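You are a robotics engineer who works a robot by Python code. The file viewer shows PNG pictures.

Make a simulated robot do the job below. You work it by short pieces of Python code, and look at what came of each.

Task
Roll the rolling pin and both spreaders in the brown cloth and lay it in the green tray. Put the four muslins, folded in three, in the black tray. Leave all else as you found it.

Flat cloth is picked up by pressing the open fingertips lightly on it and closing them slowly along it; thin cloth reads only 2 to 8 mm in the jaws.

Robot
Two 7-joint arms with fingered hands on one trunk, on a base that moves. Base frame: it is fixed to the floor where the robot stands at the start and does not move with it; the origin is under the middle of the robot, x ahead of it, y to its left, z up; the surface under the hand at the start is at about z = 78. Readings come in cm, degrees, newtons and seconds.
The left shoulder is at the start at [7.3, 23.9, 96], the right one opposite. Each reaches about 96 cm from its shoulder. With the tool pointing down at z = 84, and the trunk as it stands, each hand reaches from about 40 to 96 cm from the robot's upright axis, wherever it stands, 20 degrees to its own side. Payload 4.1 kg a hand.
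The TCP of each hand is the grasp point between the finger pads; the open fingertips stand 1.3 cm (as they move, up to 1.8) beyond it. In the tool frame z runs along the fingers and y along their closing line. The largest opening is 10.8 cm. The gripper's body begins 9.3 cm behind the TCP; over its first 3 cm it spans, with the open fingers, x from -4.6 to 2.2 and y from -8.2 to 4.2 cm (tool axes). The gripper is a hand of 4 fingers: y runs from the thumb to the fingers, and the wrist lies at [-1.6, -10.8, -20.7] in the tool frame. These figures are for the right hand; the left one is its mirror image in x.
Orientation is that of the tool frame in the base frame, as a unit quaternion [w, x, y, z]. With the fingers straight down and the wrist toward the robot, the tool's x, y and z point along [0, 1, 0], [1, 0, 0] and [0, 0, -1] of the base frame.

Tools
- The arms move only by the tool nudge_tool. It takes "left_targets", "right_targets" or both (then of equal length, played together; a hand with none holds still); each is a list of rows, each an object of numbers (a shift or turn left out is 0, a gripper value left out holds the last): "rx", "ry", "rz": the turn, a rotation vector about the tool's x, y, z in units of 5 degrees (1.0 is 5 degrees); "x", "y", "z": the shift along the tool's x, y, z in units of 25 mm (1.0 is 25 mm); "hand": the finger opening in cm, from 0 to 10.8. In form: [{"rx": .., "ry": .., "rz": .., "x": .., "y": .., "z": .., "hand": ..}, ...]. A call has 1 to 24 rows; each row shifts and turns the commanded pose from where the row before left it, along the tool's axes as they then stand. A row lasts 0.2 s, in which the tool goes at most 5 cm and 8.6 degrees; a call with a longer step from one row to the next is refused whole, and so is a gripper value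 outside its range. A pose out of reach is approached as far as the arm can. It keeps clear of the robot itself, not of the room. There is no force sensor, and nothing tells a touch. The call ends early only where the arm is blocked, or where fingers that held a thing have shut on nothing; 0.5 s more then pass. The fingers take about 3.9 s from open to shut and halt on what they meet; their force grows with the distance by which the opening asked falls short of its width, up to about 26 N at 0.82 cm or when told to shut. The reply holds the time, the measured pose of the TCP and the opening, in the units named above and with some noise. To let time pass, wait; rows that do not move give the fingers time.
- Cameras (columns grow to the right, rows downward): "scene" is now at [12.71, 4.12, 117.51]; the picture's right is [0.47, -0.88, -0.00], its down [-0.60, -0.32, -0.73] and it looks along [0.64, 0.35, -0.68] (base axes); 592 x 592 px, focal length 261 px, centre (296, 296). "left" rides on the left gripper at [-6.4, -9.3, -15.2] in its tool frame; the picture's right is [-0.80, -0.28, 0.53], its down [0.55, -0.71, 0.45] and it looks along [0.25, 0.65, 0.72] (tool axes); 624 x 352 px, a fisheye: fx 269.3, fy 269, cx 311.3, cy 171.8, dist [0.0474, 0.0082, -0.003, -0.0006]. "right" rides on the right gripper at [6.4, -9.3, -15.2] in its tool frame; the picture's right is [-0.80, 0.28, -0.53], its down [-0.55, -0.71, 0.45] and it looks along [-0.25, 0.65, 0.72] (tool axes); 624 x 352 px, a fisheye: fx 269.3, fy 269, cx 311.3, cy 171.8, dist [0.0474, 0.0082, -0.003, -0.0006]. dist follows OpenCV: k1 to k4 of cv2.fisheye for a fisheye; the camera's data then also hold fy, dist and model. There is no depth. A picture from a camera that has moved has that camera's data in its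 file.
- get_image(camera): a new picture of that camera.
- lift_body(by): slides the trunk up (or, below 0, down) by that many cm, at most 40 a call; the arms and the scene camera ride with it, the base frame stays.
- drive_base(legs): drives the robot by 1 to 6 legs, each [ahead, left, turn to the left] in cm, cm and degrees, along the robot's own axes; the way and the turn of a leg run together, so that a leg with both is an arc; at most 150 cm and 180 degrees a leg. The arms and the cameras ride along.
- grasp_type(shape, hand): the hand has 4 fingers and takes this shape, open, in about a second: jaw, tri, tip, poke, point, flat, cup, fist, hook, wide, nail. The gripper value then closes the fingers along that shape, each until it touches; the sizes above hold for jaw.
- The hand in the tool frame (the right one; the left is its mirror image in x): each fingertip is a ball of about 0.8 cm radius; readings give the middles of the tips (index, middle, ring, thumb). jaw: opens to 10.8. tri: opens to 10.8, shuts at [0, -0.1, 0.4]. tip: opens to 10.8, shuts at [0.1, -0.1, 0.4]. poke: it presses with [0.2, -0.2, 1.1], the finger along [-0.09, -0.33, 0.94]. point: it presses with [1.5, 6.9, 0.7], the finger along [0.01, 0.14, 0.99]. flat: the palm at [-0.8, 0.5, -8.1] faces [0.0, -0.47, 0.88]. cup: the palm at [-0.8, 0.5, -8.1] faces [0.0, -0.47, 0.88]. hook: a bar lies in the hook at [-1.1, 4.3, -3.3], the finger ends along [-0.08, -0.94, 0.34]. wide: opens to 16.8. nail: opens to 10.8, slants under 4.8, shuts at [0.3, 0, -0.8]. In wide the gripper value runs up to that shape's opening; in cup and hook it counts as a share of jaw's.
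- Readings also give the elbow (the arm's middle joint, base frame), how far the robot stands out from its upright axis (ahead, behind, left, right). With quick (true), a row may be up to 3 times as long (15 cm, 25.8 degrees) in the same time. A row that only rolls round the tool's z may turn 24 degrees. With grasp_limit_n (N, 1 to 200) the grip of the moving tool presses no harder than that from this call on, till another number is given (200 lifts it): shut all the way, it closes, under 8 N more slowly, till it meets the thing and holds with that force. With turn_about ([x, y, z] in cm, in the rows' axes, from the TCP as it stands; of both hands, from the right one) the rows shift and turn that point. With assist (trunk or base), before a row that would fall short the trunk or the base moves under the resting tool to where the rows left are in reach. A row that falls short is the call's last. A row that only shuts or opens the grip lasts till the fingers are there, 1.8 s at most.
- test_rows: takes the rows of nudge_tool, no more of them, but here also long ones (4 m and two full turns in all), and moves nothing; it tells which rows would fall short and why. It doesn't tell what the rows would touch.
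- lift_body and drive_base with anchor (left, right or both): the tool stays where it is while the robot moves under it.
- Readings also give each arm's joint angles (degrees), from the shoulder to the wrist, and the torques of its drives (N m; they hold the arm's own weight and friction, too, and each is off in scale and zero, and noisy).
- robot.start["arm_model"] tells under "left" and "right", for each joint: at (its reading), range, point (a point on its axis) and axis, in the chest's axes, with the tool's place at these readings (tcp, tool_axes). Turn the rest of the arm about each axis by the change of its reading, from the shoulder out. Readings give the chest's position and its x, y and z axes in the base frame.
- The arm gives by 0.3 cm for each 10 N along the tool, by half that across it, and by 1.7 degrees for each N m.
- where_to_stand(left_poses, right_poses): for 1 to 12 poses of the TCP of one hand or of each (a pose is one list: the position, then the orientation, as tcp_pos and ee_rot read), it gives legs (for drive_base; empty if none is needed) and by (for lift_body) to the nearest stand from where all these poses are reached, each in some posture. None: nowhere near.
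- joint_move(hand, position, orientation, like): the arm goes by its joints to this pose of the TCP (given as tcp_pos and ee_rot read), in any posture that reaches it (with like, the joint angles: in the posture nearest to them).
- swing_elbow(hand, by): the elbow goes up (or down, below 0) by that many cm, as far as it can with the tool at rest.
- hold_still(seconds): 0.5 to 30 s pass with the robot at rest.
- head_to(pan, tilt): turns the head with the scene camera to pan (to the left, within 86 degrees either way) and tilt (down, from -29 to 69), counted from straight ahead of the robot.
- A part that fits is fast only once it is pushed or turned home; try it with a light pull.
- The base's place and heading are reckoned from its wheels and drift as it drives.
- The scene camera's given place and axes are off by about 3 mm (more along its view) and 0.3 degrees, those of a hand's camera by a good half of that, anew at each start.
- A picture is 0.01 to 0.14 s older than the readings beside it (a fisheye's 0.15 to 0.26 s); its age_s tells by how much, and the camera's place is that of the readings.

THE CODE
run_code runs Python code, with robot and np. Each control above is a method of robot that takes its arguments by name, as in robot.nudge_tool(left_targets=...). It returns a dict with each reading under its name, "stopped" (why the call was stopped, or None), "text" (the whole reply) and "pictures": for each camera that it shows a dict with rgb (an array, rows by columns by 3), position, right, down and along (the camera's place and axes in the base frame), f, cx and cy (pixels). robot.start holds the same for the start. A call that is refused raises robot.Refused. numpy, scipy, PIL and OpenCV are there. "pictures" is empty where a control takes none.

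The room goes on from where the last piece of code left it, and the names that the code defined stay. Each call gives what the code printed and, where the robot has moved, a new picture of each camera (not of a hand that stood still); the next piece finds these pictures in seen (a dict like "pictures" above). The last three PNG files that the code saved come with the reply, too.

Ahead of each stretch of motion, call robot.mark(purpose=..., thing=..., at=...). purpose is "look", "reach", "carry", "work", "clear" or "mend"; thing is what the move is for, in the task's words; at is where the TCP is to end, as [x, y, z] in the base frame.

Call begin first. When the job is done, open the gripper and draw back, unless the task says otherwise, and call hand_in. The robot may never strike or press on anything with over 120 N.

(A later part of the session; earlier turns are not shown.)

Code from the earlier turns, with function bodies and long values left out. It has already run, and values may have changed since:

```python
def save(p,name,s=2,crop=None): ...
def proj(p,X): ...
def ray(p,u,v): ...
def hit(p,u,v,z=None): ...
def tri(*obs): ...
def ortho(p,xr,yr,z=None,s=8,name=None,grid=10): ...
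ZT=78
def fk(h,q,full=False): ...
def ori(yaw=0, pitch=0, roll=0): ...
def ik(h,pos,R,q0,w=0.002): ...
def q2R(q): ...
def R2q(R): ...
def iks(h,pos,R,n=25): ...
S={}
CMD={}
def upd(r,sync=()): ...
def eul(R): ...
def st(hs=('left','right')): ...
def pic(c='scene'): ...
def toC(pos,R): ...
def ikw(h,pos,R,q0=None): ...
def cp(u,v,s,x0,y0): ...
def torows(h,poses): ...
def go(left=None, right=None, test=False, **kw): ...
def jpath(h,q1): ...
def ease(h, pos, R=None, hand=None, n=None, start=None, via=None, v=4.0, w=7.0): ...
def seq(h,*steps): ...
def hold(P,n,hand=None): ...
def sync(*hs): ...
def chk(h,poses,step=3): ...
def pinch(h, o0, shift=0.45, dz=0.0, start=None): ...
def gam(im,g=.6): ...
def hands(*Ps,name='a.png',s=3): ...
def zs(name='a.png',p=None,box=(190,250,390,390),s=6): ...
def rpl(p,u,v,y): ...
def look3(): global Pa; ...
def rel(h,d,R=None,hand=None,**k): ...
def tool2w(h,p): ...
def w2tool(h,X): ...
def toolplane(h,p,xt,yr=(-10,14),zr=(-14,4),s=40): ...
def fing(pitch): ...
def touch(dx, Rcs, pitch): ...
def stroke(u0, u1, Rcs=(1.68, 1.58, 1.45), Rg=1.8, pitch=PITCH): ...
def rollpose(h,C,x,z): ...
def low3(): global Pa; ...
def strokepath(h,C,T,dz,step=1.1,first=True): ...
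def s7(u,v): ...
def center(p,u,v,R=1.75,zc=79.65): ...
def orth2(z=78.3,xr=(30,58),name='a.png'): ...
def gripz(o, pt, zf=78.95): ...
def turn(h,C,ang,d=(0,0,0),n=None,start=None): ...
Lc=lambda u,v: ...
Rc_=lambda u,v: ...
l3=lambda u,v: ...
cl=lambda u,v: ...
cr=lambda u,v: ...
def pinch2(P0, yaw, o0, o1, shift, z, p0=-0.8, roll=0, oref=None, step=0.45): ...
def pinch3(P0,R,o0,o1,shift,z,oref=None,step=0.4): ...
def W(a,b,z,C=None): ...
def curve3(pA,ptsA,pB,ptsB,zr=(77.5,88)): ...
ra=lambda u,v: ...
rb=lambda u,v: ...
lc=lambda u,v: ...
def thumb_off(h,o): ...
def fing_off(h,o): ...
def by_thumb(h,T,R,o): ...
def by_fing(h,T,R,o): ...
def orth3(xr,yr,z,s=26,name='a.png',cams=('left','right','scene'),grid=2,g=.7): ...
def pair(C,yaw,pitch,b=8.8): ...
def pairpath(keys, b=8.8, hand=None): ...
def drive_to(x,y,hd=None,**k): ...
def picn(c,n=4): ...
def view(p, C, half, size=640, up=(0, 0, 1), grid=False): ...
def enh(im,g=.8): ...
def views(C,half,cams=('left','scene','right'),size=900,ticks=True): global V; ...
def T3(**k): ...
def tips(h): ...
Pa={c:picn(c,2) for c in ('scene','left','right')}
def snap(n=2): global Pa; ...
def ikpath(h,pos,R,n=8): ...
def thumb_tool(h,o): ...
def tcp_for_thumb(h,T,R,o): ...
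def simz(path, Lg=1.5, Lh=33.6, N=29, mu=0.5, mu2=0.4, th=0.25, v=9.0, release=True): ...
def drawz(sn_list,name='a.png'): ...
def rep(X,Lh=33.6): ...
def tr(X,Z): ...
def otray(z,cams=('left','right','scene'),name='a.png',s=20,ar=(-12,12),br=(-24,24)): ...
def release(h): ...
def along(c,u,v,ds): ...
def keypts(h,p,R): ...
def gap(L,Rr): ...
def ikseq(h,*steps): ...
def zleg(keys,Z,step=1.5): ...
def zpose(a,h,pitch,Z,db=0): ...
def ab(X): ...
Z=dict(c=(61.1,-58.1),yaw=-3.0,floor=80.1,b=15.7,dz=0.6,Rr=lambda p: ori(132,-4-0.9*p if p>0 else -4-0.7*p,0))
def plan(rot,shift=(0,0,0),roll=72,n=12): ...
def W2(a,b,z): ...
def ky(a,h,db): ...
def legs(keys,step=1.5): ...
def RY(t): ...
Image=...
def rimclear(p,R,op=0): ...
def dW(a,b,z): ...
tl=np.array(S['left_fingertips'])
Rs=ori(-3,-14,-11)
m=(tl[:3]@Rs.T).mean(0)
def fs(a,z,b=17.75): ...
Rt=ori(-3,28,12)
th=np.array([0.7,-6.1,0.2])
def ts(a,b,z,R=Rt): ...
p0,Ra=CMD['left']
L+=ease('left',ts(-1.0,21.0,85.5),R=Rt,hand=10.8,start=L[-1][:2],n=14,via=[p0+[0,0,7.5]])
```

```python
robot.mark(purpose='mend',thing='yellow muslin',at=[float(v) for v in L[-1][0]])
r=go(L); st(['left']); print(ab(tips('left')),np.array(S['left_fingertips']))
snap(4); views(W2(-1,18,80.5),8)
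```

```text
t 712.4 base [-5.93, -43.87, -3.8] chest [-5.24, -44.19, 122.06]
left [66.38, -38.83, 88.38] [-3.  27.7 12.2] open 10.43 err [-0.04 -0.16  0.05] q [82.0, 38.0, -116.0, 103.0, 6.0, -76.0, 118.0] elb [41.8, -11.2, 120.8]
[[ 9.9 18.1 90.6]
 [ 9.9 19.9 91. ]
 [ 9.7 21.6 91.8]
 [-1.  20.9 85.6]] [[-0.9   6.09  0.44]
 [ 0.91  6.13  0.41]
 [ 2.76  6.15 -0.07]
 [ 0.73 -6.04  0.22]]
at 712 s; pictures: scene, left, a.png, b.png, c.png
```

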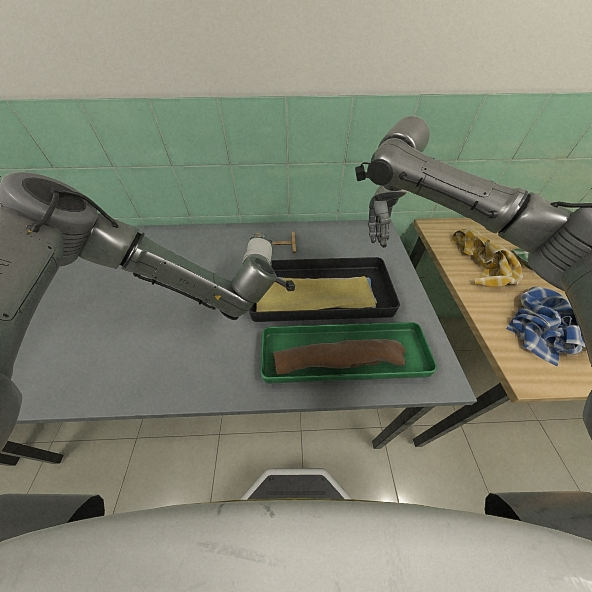

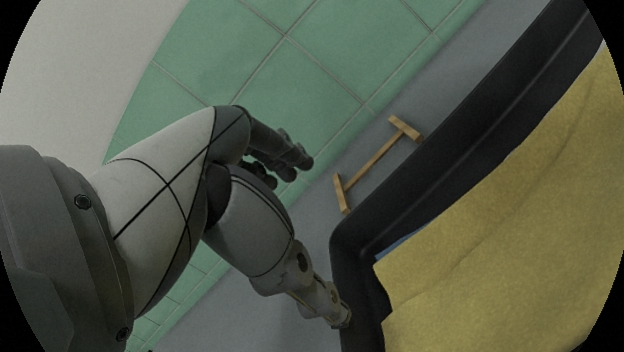

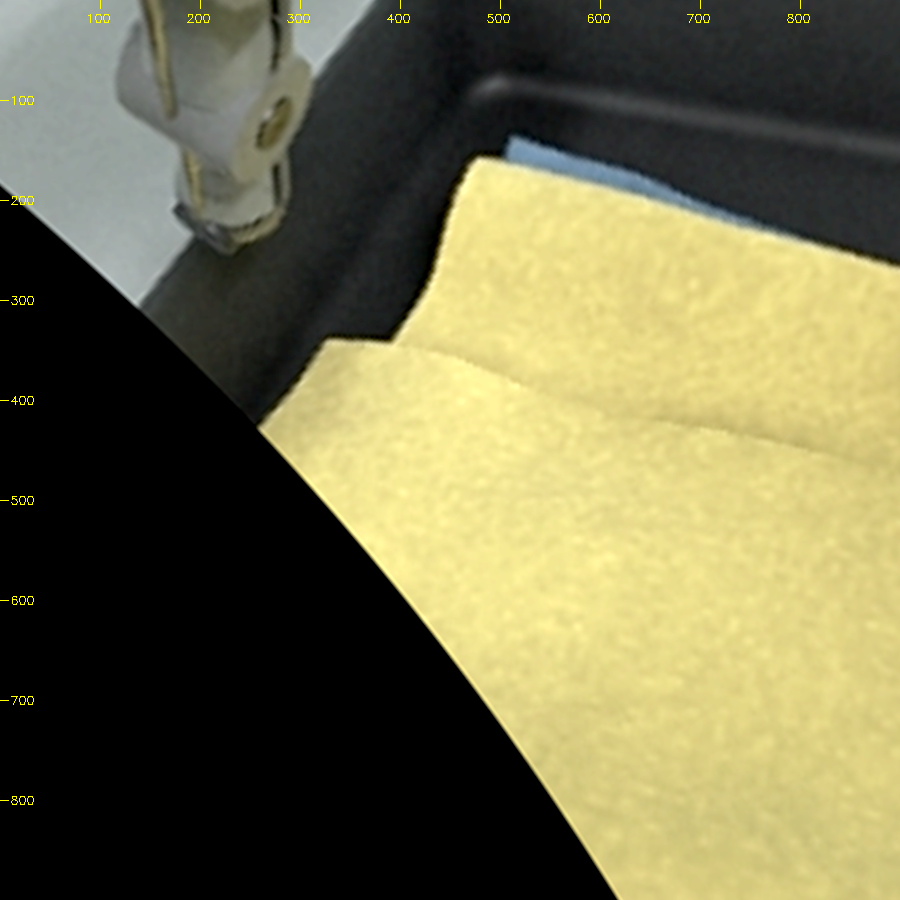

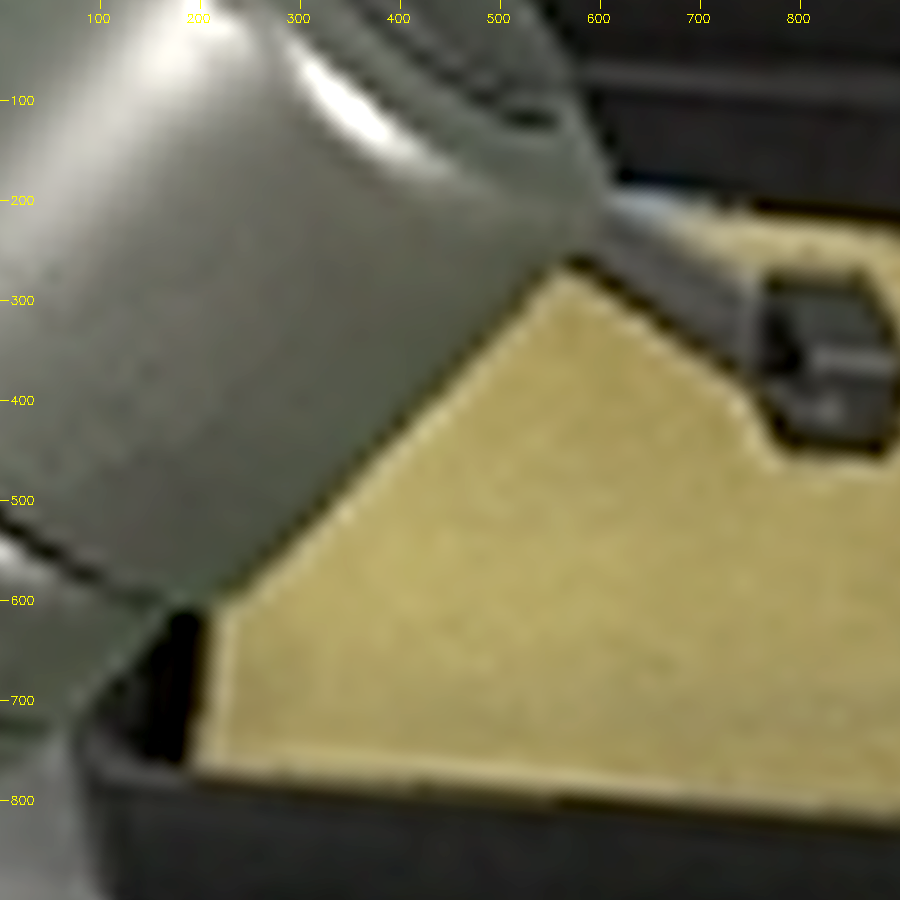

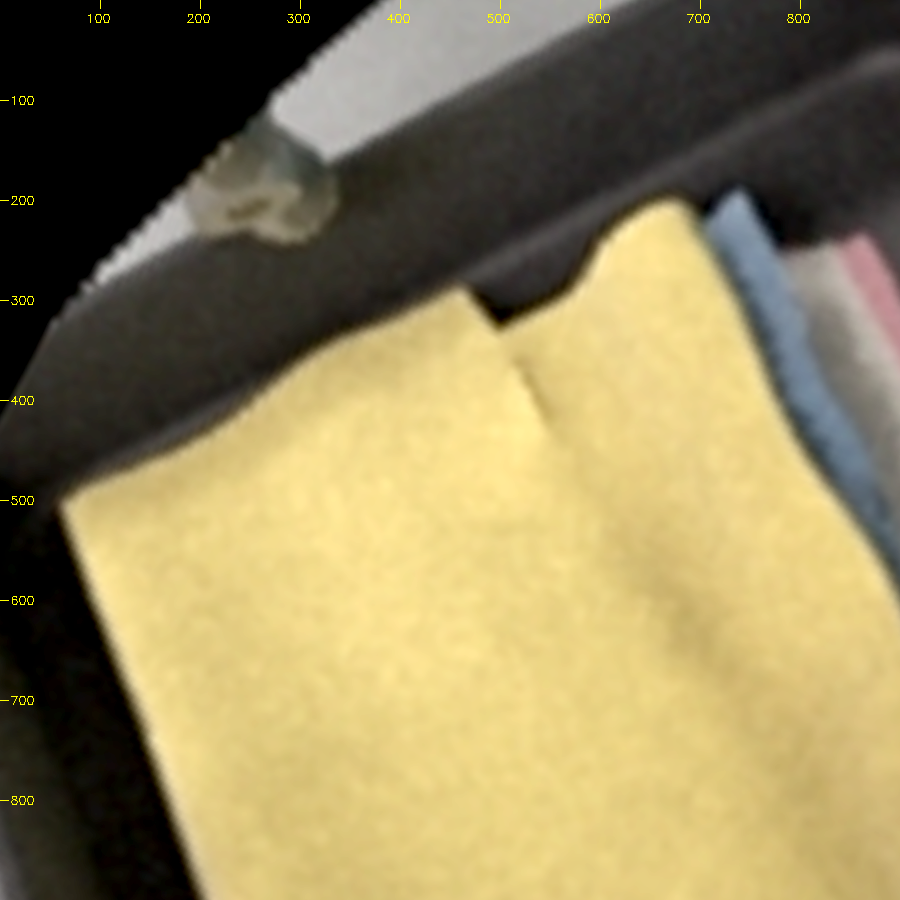

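```python
for nm,k in dict(corner=dict(l=(326,339),r=(462,288)),notch=dict(l=(392,343),r=(502,326)),far=dict(l=(478,157),r=(680,200)),blue=dict(l=(511,136),r=(741,187)),thumb=dict(l=(235,205),r=(275,200)),floorcorner=dict(l=(492,84),r=(890,55))).items():
    X,e=T3(**k); print(nm,ab(X),e)
print('edge',ab(curve3(V['left'],[(315,358),(295,385),(270,415)],V['right'],[(462,288),(400,315),(320,350),(260,395),(200,437),(130,470)])[:,:3]))
print('rim',ab(curve3(V['left'],[(150,295),(180,255),(320,80),(360,20)],V['right'],[(100,285),(190,240),(330,165),(500,72),(650,0)],zr=(80,86))[:,:3]))
for z in (78.4,79): print(z,[ab(hit(V['right'],u,v,z)).tolist() for u,v in ((480,275),(600,213),(750,130),(200,420))])
print(ab(hit(V['right'],62,505,80.3)), ab(np.array(Pa['left']['position'])))
```

```text
corner [ 0.5 21.2 80.5] [0.17, 0.17]
notch [ 0.9 20.  80.5] [0.12, 0.12]
far [ 4.6 19.6 82.1] [0.19, 0.19]
blue [ 5.7 19.4 81.9] [0.17, 0.17]
thumb [-1.6 20.4 86. ] [0.03, 0.03]
floorcorner [ 9.6 21.8 80.1] [0.11, 0.11]
edge [[ 0.5 21.8 79.9]
 [ 0.6 22.6 78.7]
 [ 0.4 23.5 77.5]]
rim [[-3.6 20.6 86. ]
 [-2.8 20.6 86. ]
 [ 1.4 20.7 86. ]
 [ 3.  20.8 86. ]]
78.4 [[1.0, 22.7, 78.4], [3.6, 22.7, 78.4], [7.0, 22.8, 78.4], [-5.2, 22.6, 78.4]]
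79 [[1.0, 22.2, 79.0], [3.6, 22.2, 79.0], [6.9, 22.4, 79.0], [-5.1, 22.2, 79.0]]
[-7.9 20.9 80.3] [-11.1  11.4  96. ]
at 712 s; pictures: none, as the robot has not moved
```

```python
print(Z,ZT)
Rt=ori(-3,28,15); th=np.array([0.73,-6.05,0.22])
def ts(a,b,z): return W2(a,b,z)-Rt@th
L=ease('left',ts(-0.6,21.35,80.6),R=Rt,n=5)
L+=[(ts(*k),Rt,None) for k in ((-0.6,21.55,79.9),(-0.6,21.6,79.4),(-0.55,21.6,79.1),(-0.2,21.6,79.05),(0.2,21.6,79.05),(0.6,21.6,79.05))]
robot.mark(purpose='mend',thing='yellow muslin',at=[float(v) for v in L[-1][0]])
r=go(L); st(['left']); print(ab(tips('left')),np.array(S['left_fingertips']))
snap(4); views(W2(-1,18,80.5),8)
```

```text
{'c': (61.1, -58.1), 'yaw': -3.0, 'floor': 80.1, 'b': 15.7, 'dz': 0.6, 'Rr': <function <lambda> at 0x7f913d87c860>} 78
t 715.1 base [-5.93, -43.87, -3.8] chest [-5.42, -44.23, 122.2]
left [67.78, -38.47, 82.13] [-3.3 26.9 15.4] open 10.66 err [-0.2  -0.15  0.34] q [77.0, 33.0, -119.0, 92.0, 4.0, -72.0, 119.0] elb [41.8, -13.6, 116.8]
[[11.3 18.4 84.2]
 [11.3 20.2 84.7]
 [11.1 21.8 85.6]
 [-0.  21.5 79.4]] [[-0.9   6.09  0.44]
 [ 0.91  6.13  0.41]
 [ 2.76  6.15 -0.07]
 [ 0.79 -6.42  0.15]]
at 715 s; pictures: scene, left, a.png, b.png, c.png
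```

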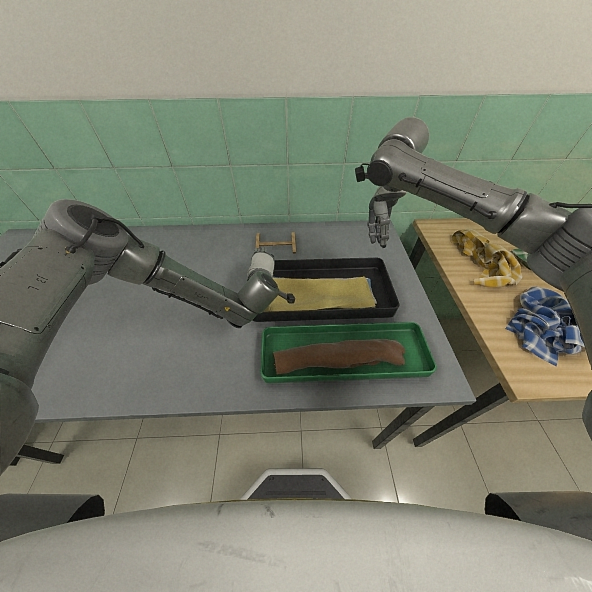

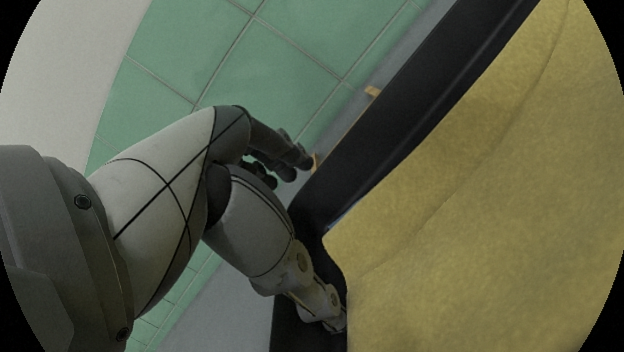

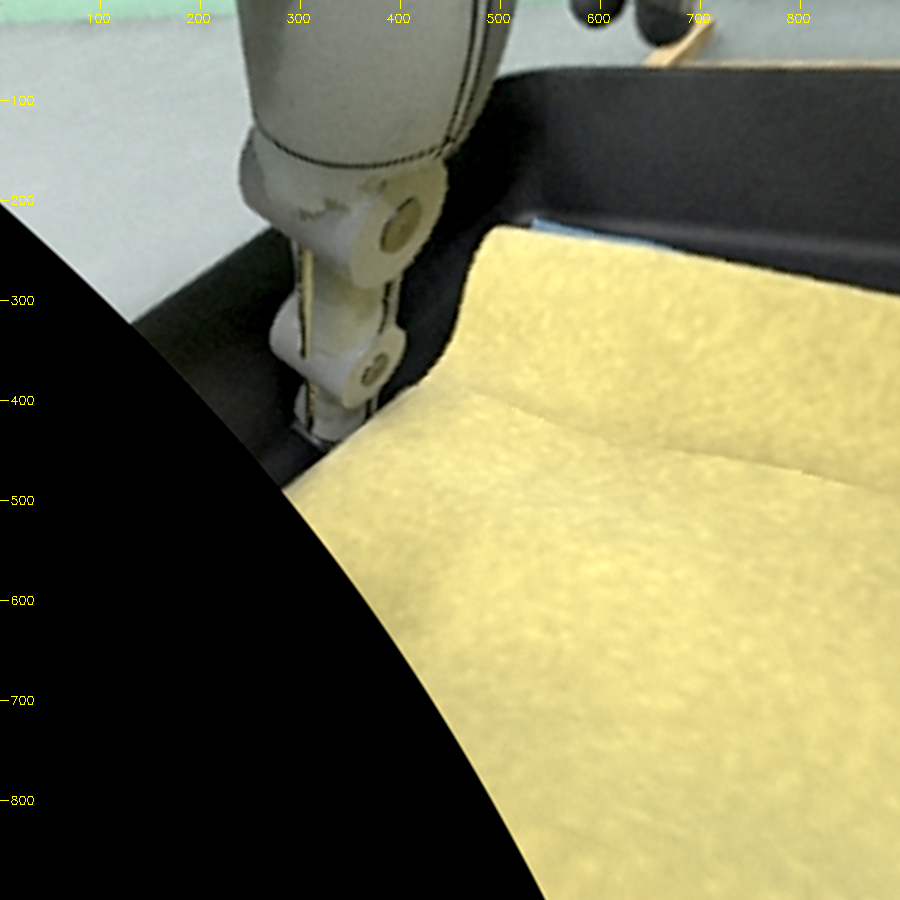

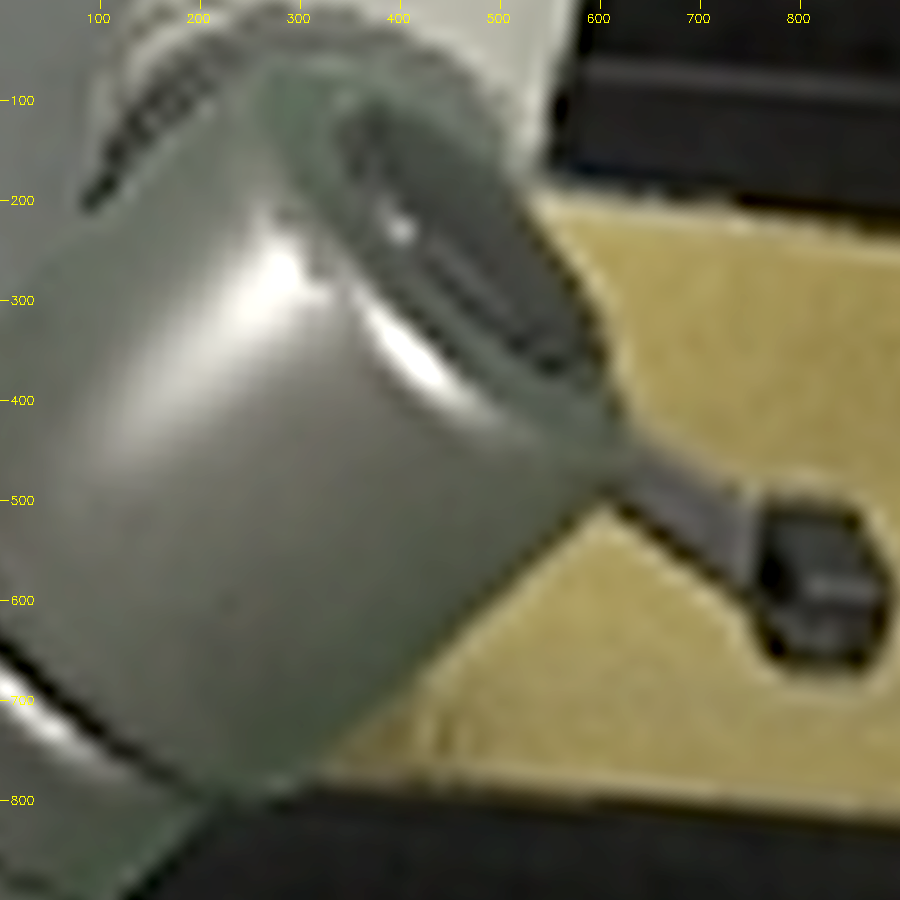

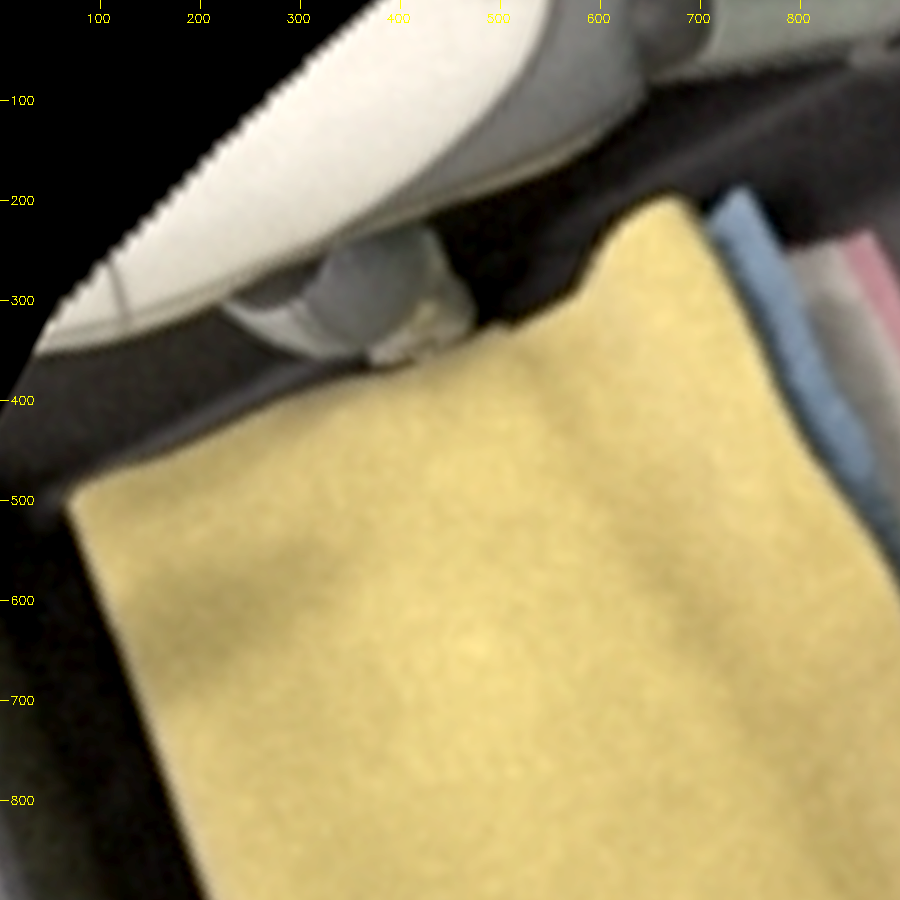

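```python
for z in (78.7,79.3):
    print(z,'L',[ab(hit(V['left'],u,v,z))[:2].tolist() for u,v in ((428,378),(412,385),(370,420),(330,450),(285,490))])
    print(z,'R',[ab(hit(V['right'],u,v,z))[:2].tolist() for u,v in ((515,328),(498,322),(450,345),(380,370),(280,405),(180,455))])
snap(8); views(W2(0,21,79.3),3.2,cams=('left','right'))
```

```text
78.7 L [[2.8, 21.2], [2.4, 21.4], [0.9, 21.6], [-0.3, 21.8], [-1.7, 21.9]]
78.7 R [[1.1, 20.9], [0.9, 21.2], [-0.2, 21.3], [-1.6, 21.5], [-3.6, 21.8], [-5.8, 21.9]]
79.3 L [[2.1, 20.6], [1.7, 20.8], [0.3, 21.0], [-0.8, 21.2], [-2.2, 21.3]]
79.3 R [[1.1, 20.5], [0.9, 20.8], [-0.2, 20.9], [-1.5, 21.1], [-3.5, 21.4], [-5.7, 21.4]]
at 715 s; pictures: a.png, b.png
```

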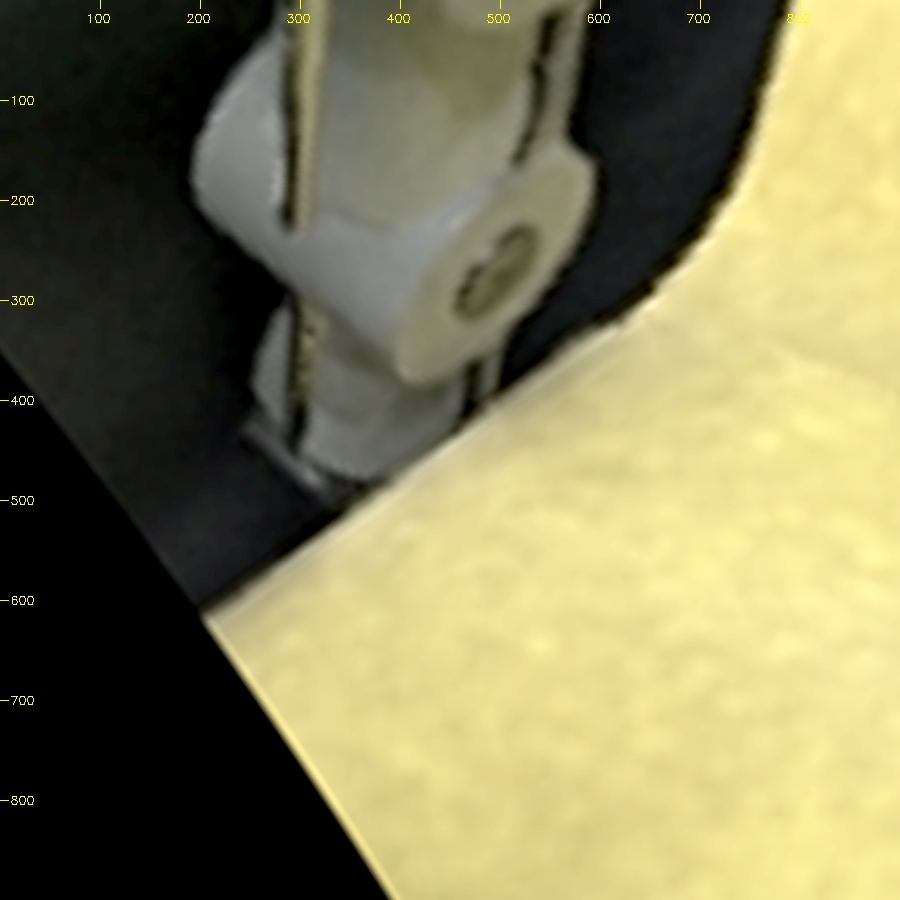

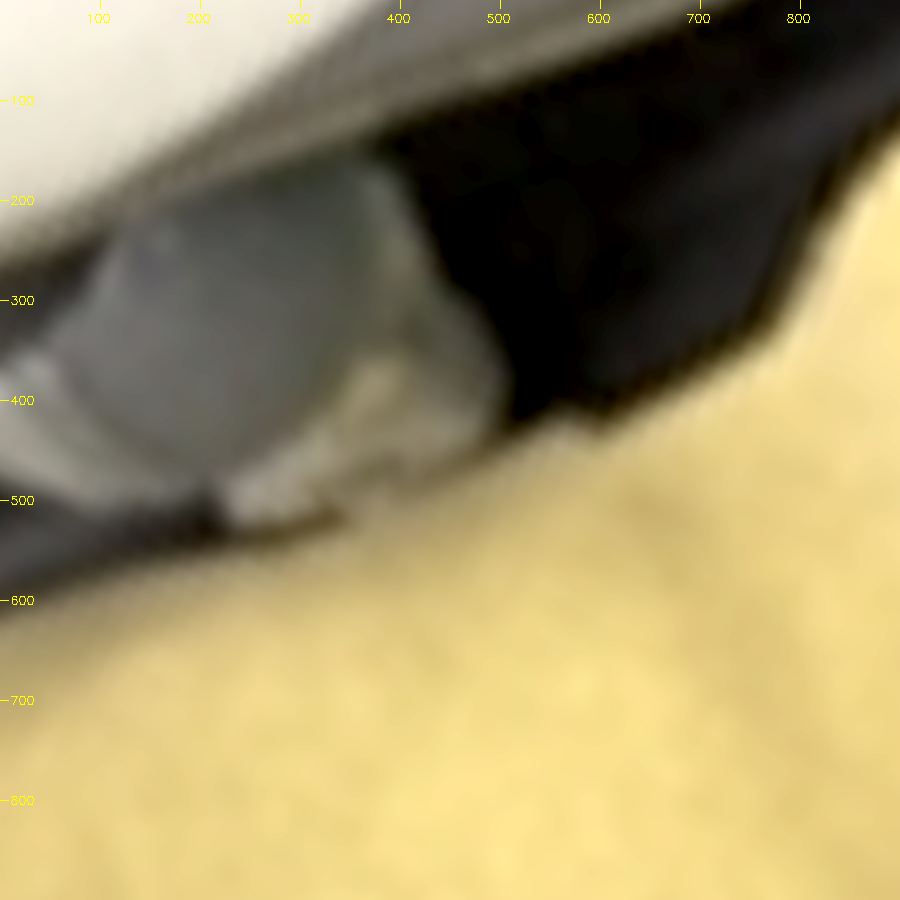

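```python
p0,Ra=CMD['left']
L=[(p0+dW(-0.3,0,0.7),Ra,None),(p0+dW(-0.4,0,2.0),Ra,None),(p0+dW(-0.4,-0.1,3.8),Ra,None)]
L+=ease('left',W2(-3,29,103),R=ori(-3,5,-5),start=L[-1][:2],n=11,via=[p0+dW(-0.4,0,13)])
Rr=ease('right',W2(-3,-17,104),R=ori(-3,-20,-4),hand=10.8,n=14)
r=go(L,Rr,test=True)
if 'every row is in reach' in r['text']:
    robot.mark(purpose='clear',thing='yellow muslin',at=[float(v) for v in L[-1][0]])
    r=go(L,Rr); st()
    snap(4); otray(80,cams=('scene','right','left'),br=(-24,26))
    Image.fromarray(Pa['scene']['rgb'][190:400,220:460]).resize((1200,1050),Image.BICUBIC).save('b.png')
```

```text
every row is in reach
left fingertips at the last pose, as now bent (base frame): [[65.6, -30.3, 103.2], [65.7, -28.5, 103.1], [65.9, -26.6, 103.3], [53.4, -28.0, 102.3]]
right fingertips at the last pose, as now bent (base frame): [[59.8, -74.2, 102.5], [59.7, -76.1, 102.6], [59.8, -77.9, 103.1], [54.2, -74.9, 104.7]]
t 718.3 base [-5.93, -43.87, -3.8] chest [-5.38, -44.1, 122.2]
left [59.53, -29.13, 103.01] [-3.1  4.9 -5.3] open 10.66 err [-0.09 -0.15  0.01] q [98.0, 70.0, -110.0, 127.0, 39.0, -53.0, 105.0] elb [32.2, 3.3, 135.2]
right [57.19, -74.88, 103.95] [ -3.  -19.9  -4.1] open 10.54 err [-0.02  0.04 -0.05] q [64.0, 59.0, -50.0, 108.0, 70.0, -95.0, 56.0] elb [27.8, -95.9, 119.4]
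at 718 s; pictures: scene, right, left, a.png, b.png
```

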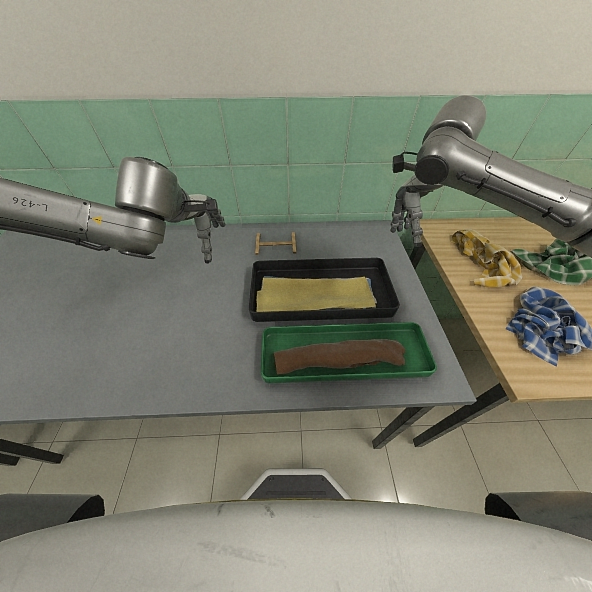

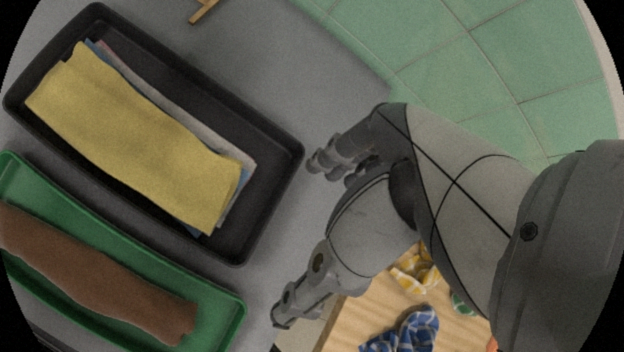

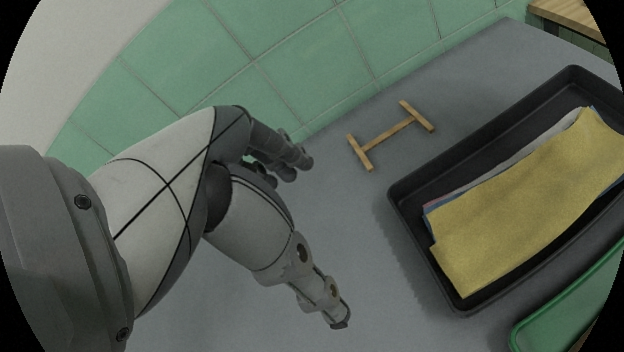

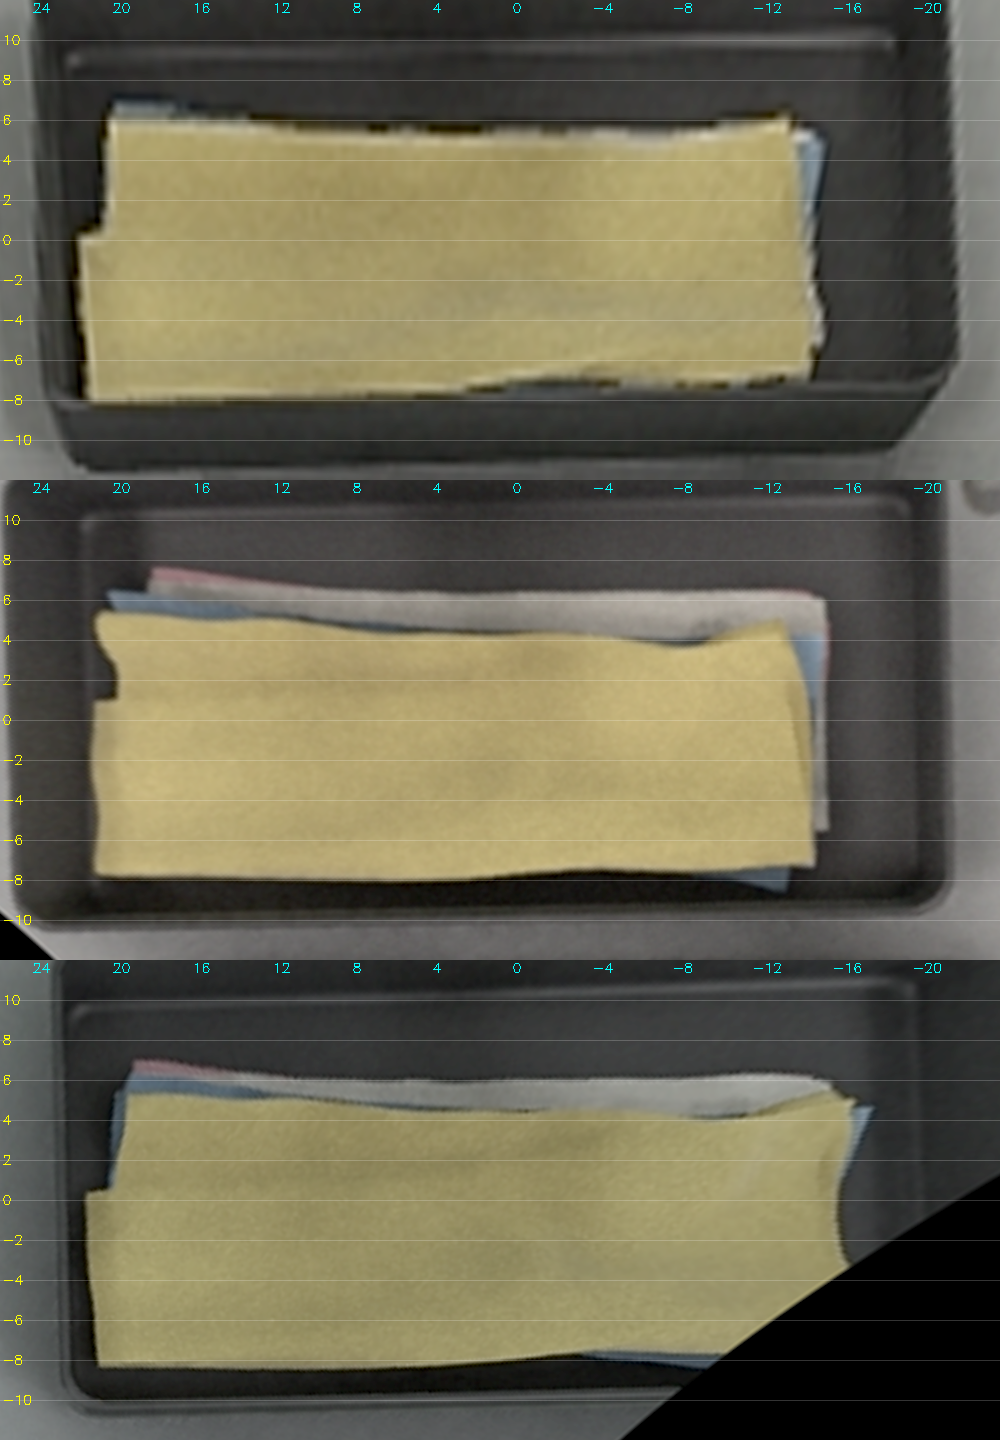

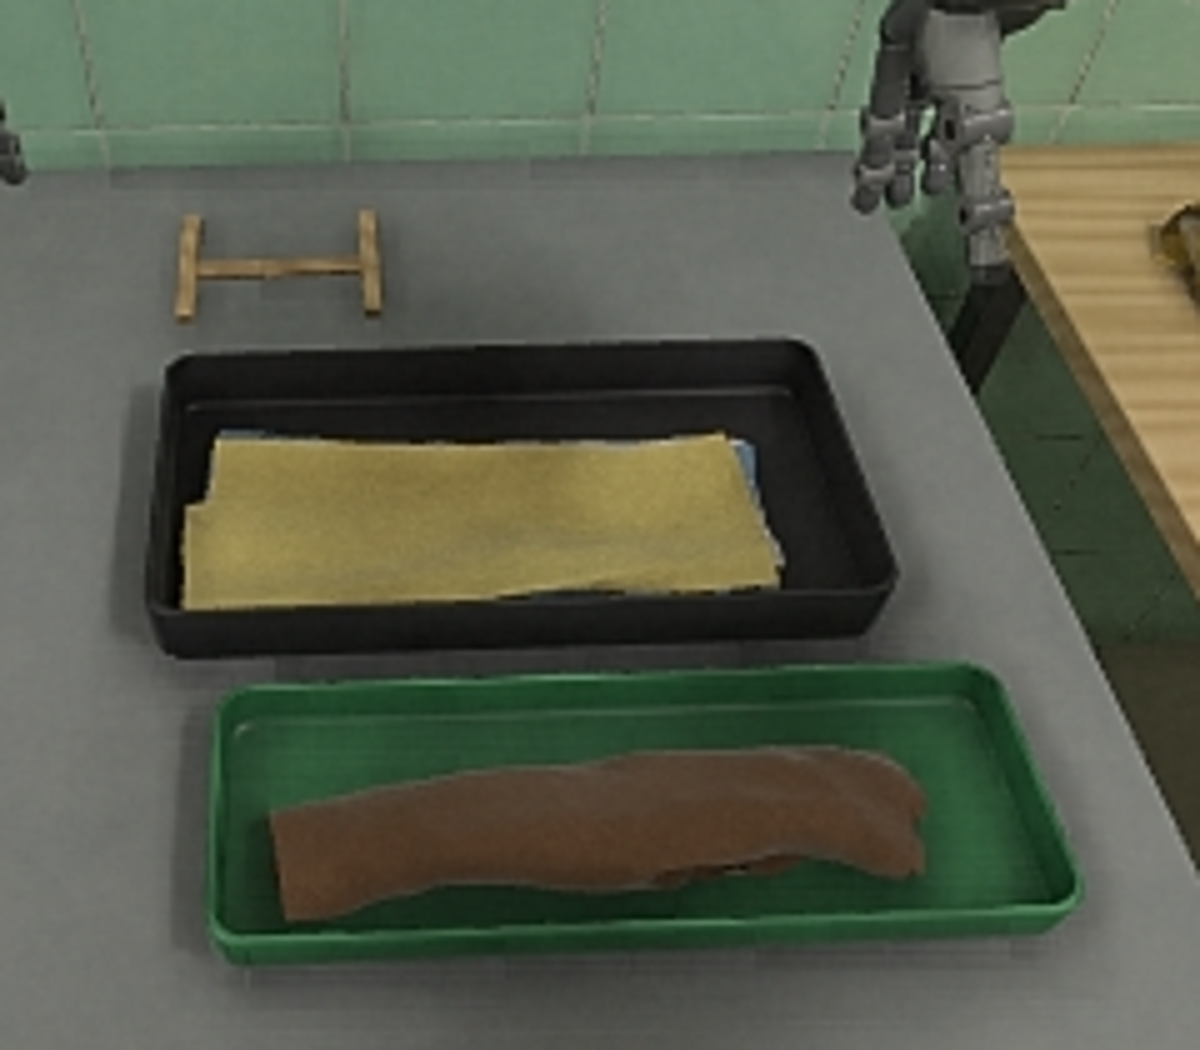

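```python
import glob
print(sorted(glob.glob('*.png'))[:80])
def haspic(v): 
    return isinstance(v,dict) and (('rgb' in v) or any(isinstance(x,dict) and 'rgb' in x for x in v.values()))
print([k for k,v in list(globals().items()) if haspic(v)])
snap(6)
X=hit(Pa['scene'],276,242,78.7); print(X)
Image.fromarray(enh(view(Pa['left'],X,10,900)['rgb'])).save('a.png')
X2=hit(Pa['scene'],340,356,81); print(X2)
Image.fromarray(enh(view(Pa['right'],X2,24,900)['rgb'])).save('b.png')
for c,p in robot.start['pictures'].items(): print(c,p['rgb'].shape)
Image.fromarray(np.vstack([robot.start['pictures'][c]['rgb'] for c in ('left','right')])).resize((1248,1408),Image.BICUBIC).save('c.png')
```

```text
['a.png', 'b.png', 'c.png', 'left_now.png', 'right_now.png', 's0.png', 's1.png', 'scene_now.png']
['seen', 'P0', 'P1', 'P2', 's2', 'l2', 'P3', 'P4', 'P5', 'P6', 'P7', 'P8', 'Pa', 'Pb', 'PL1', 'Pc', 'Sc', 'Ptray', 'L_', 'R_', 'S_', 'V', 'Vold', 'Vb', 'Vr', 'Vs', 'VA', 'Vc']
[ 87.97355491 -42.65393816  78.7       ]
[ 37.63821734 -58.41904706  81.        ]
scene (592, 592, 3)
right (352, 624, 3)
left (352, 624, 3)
at 718 s; pictures: a.png, b.png, c.png
```

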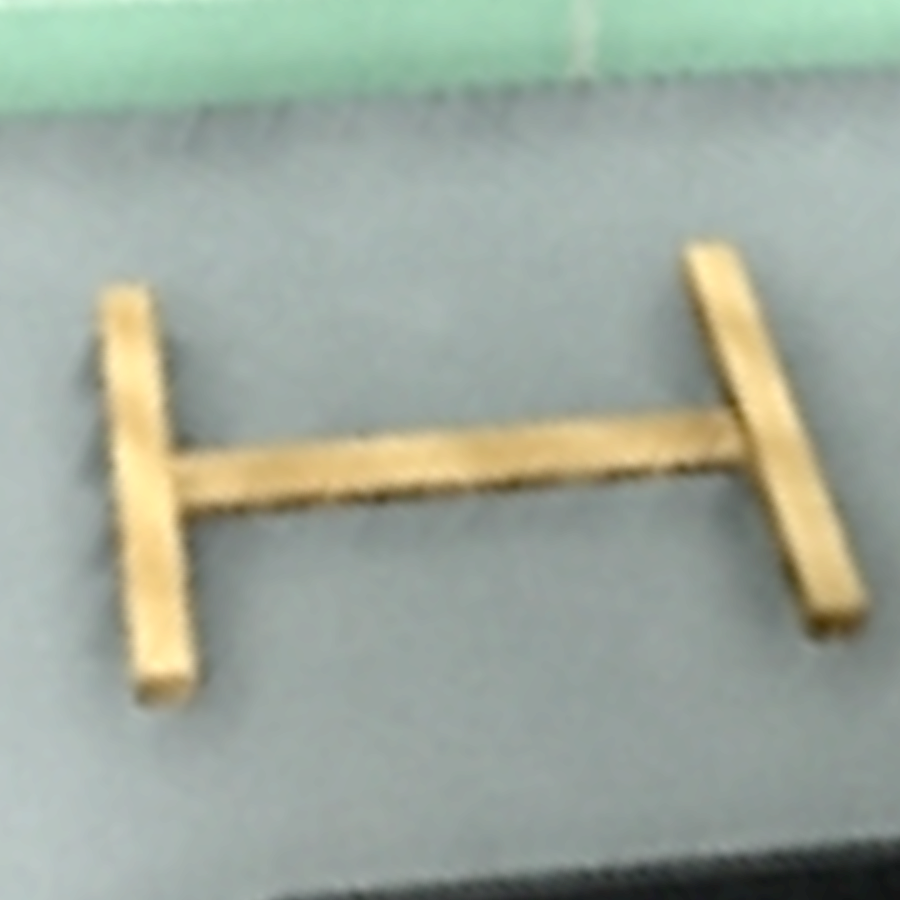

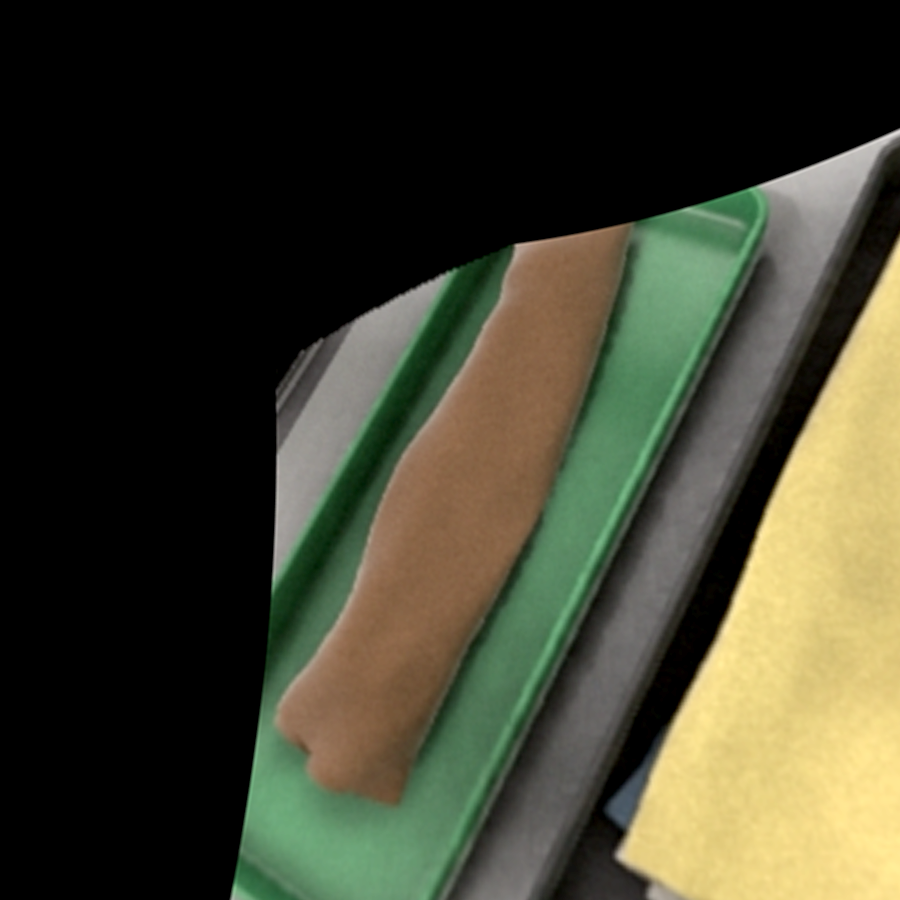

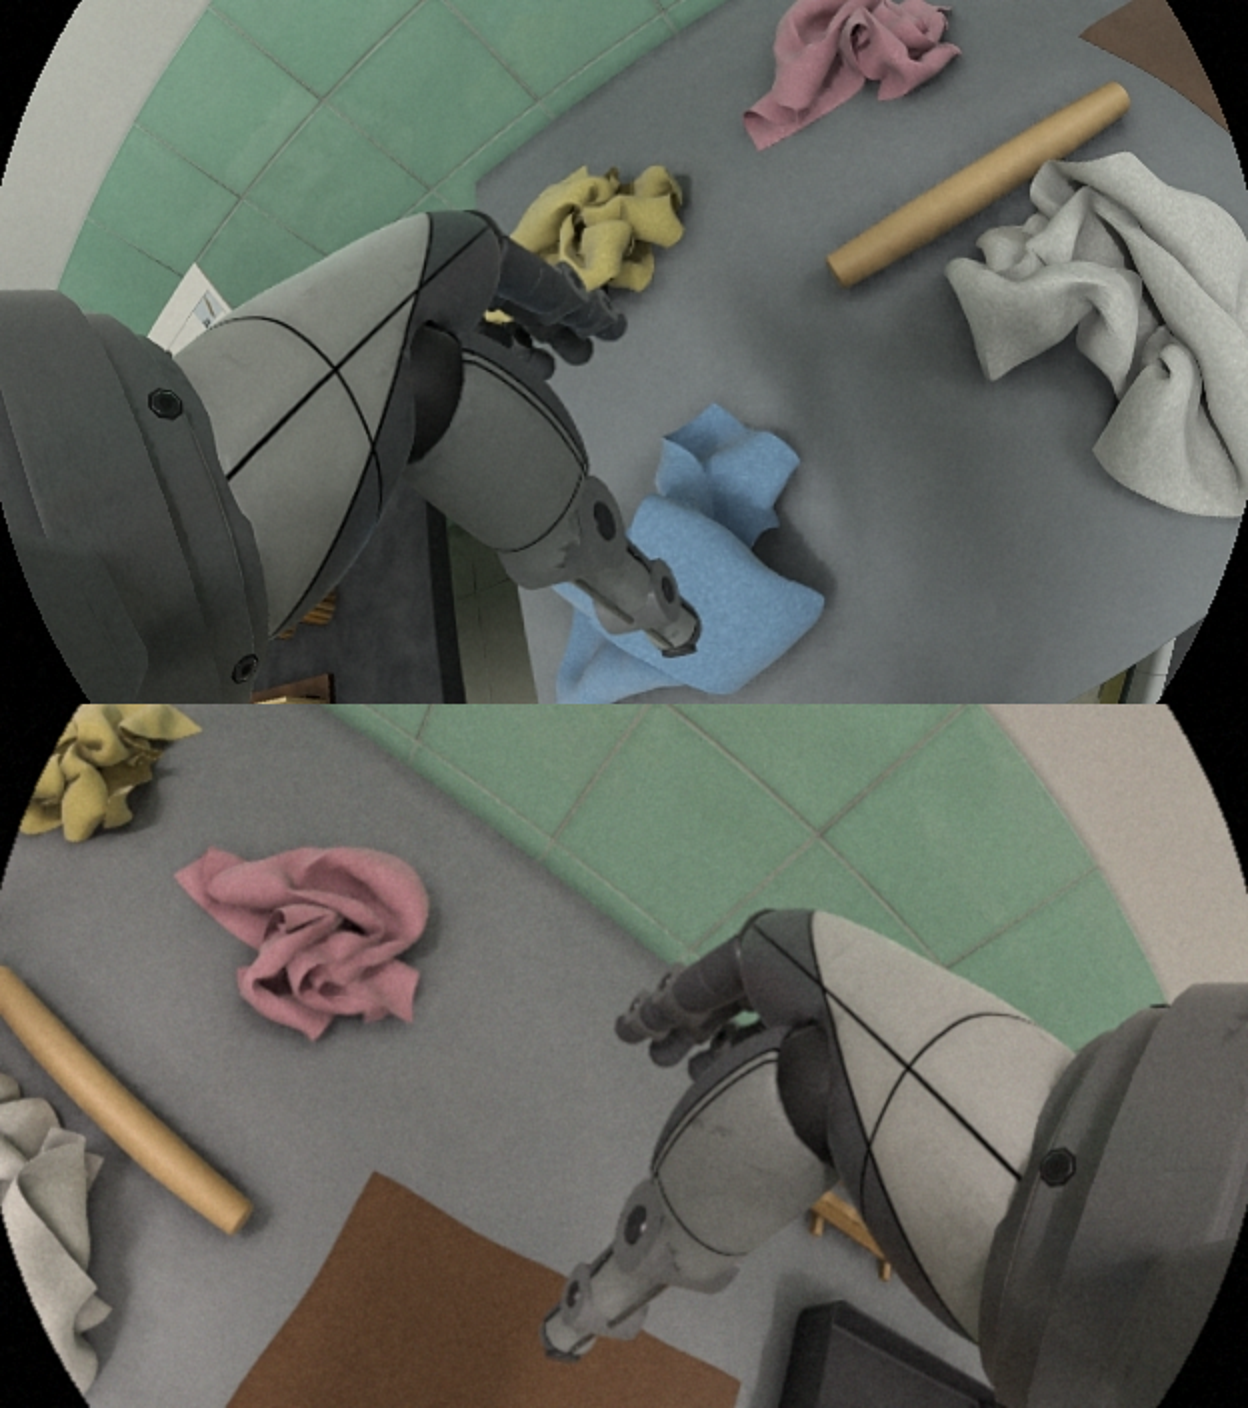

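Request:
hand_in()

```text
Handed in.
```

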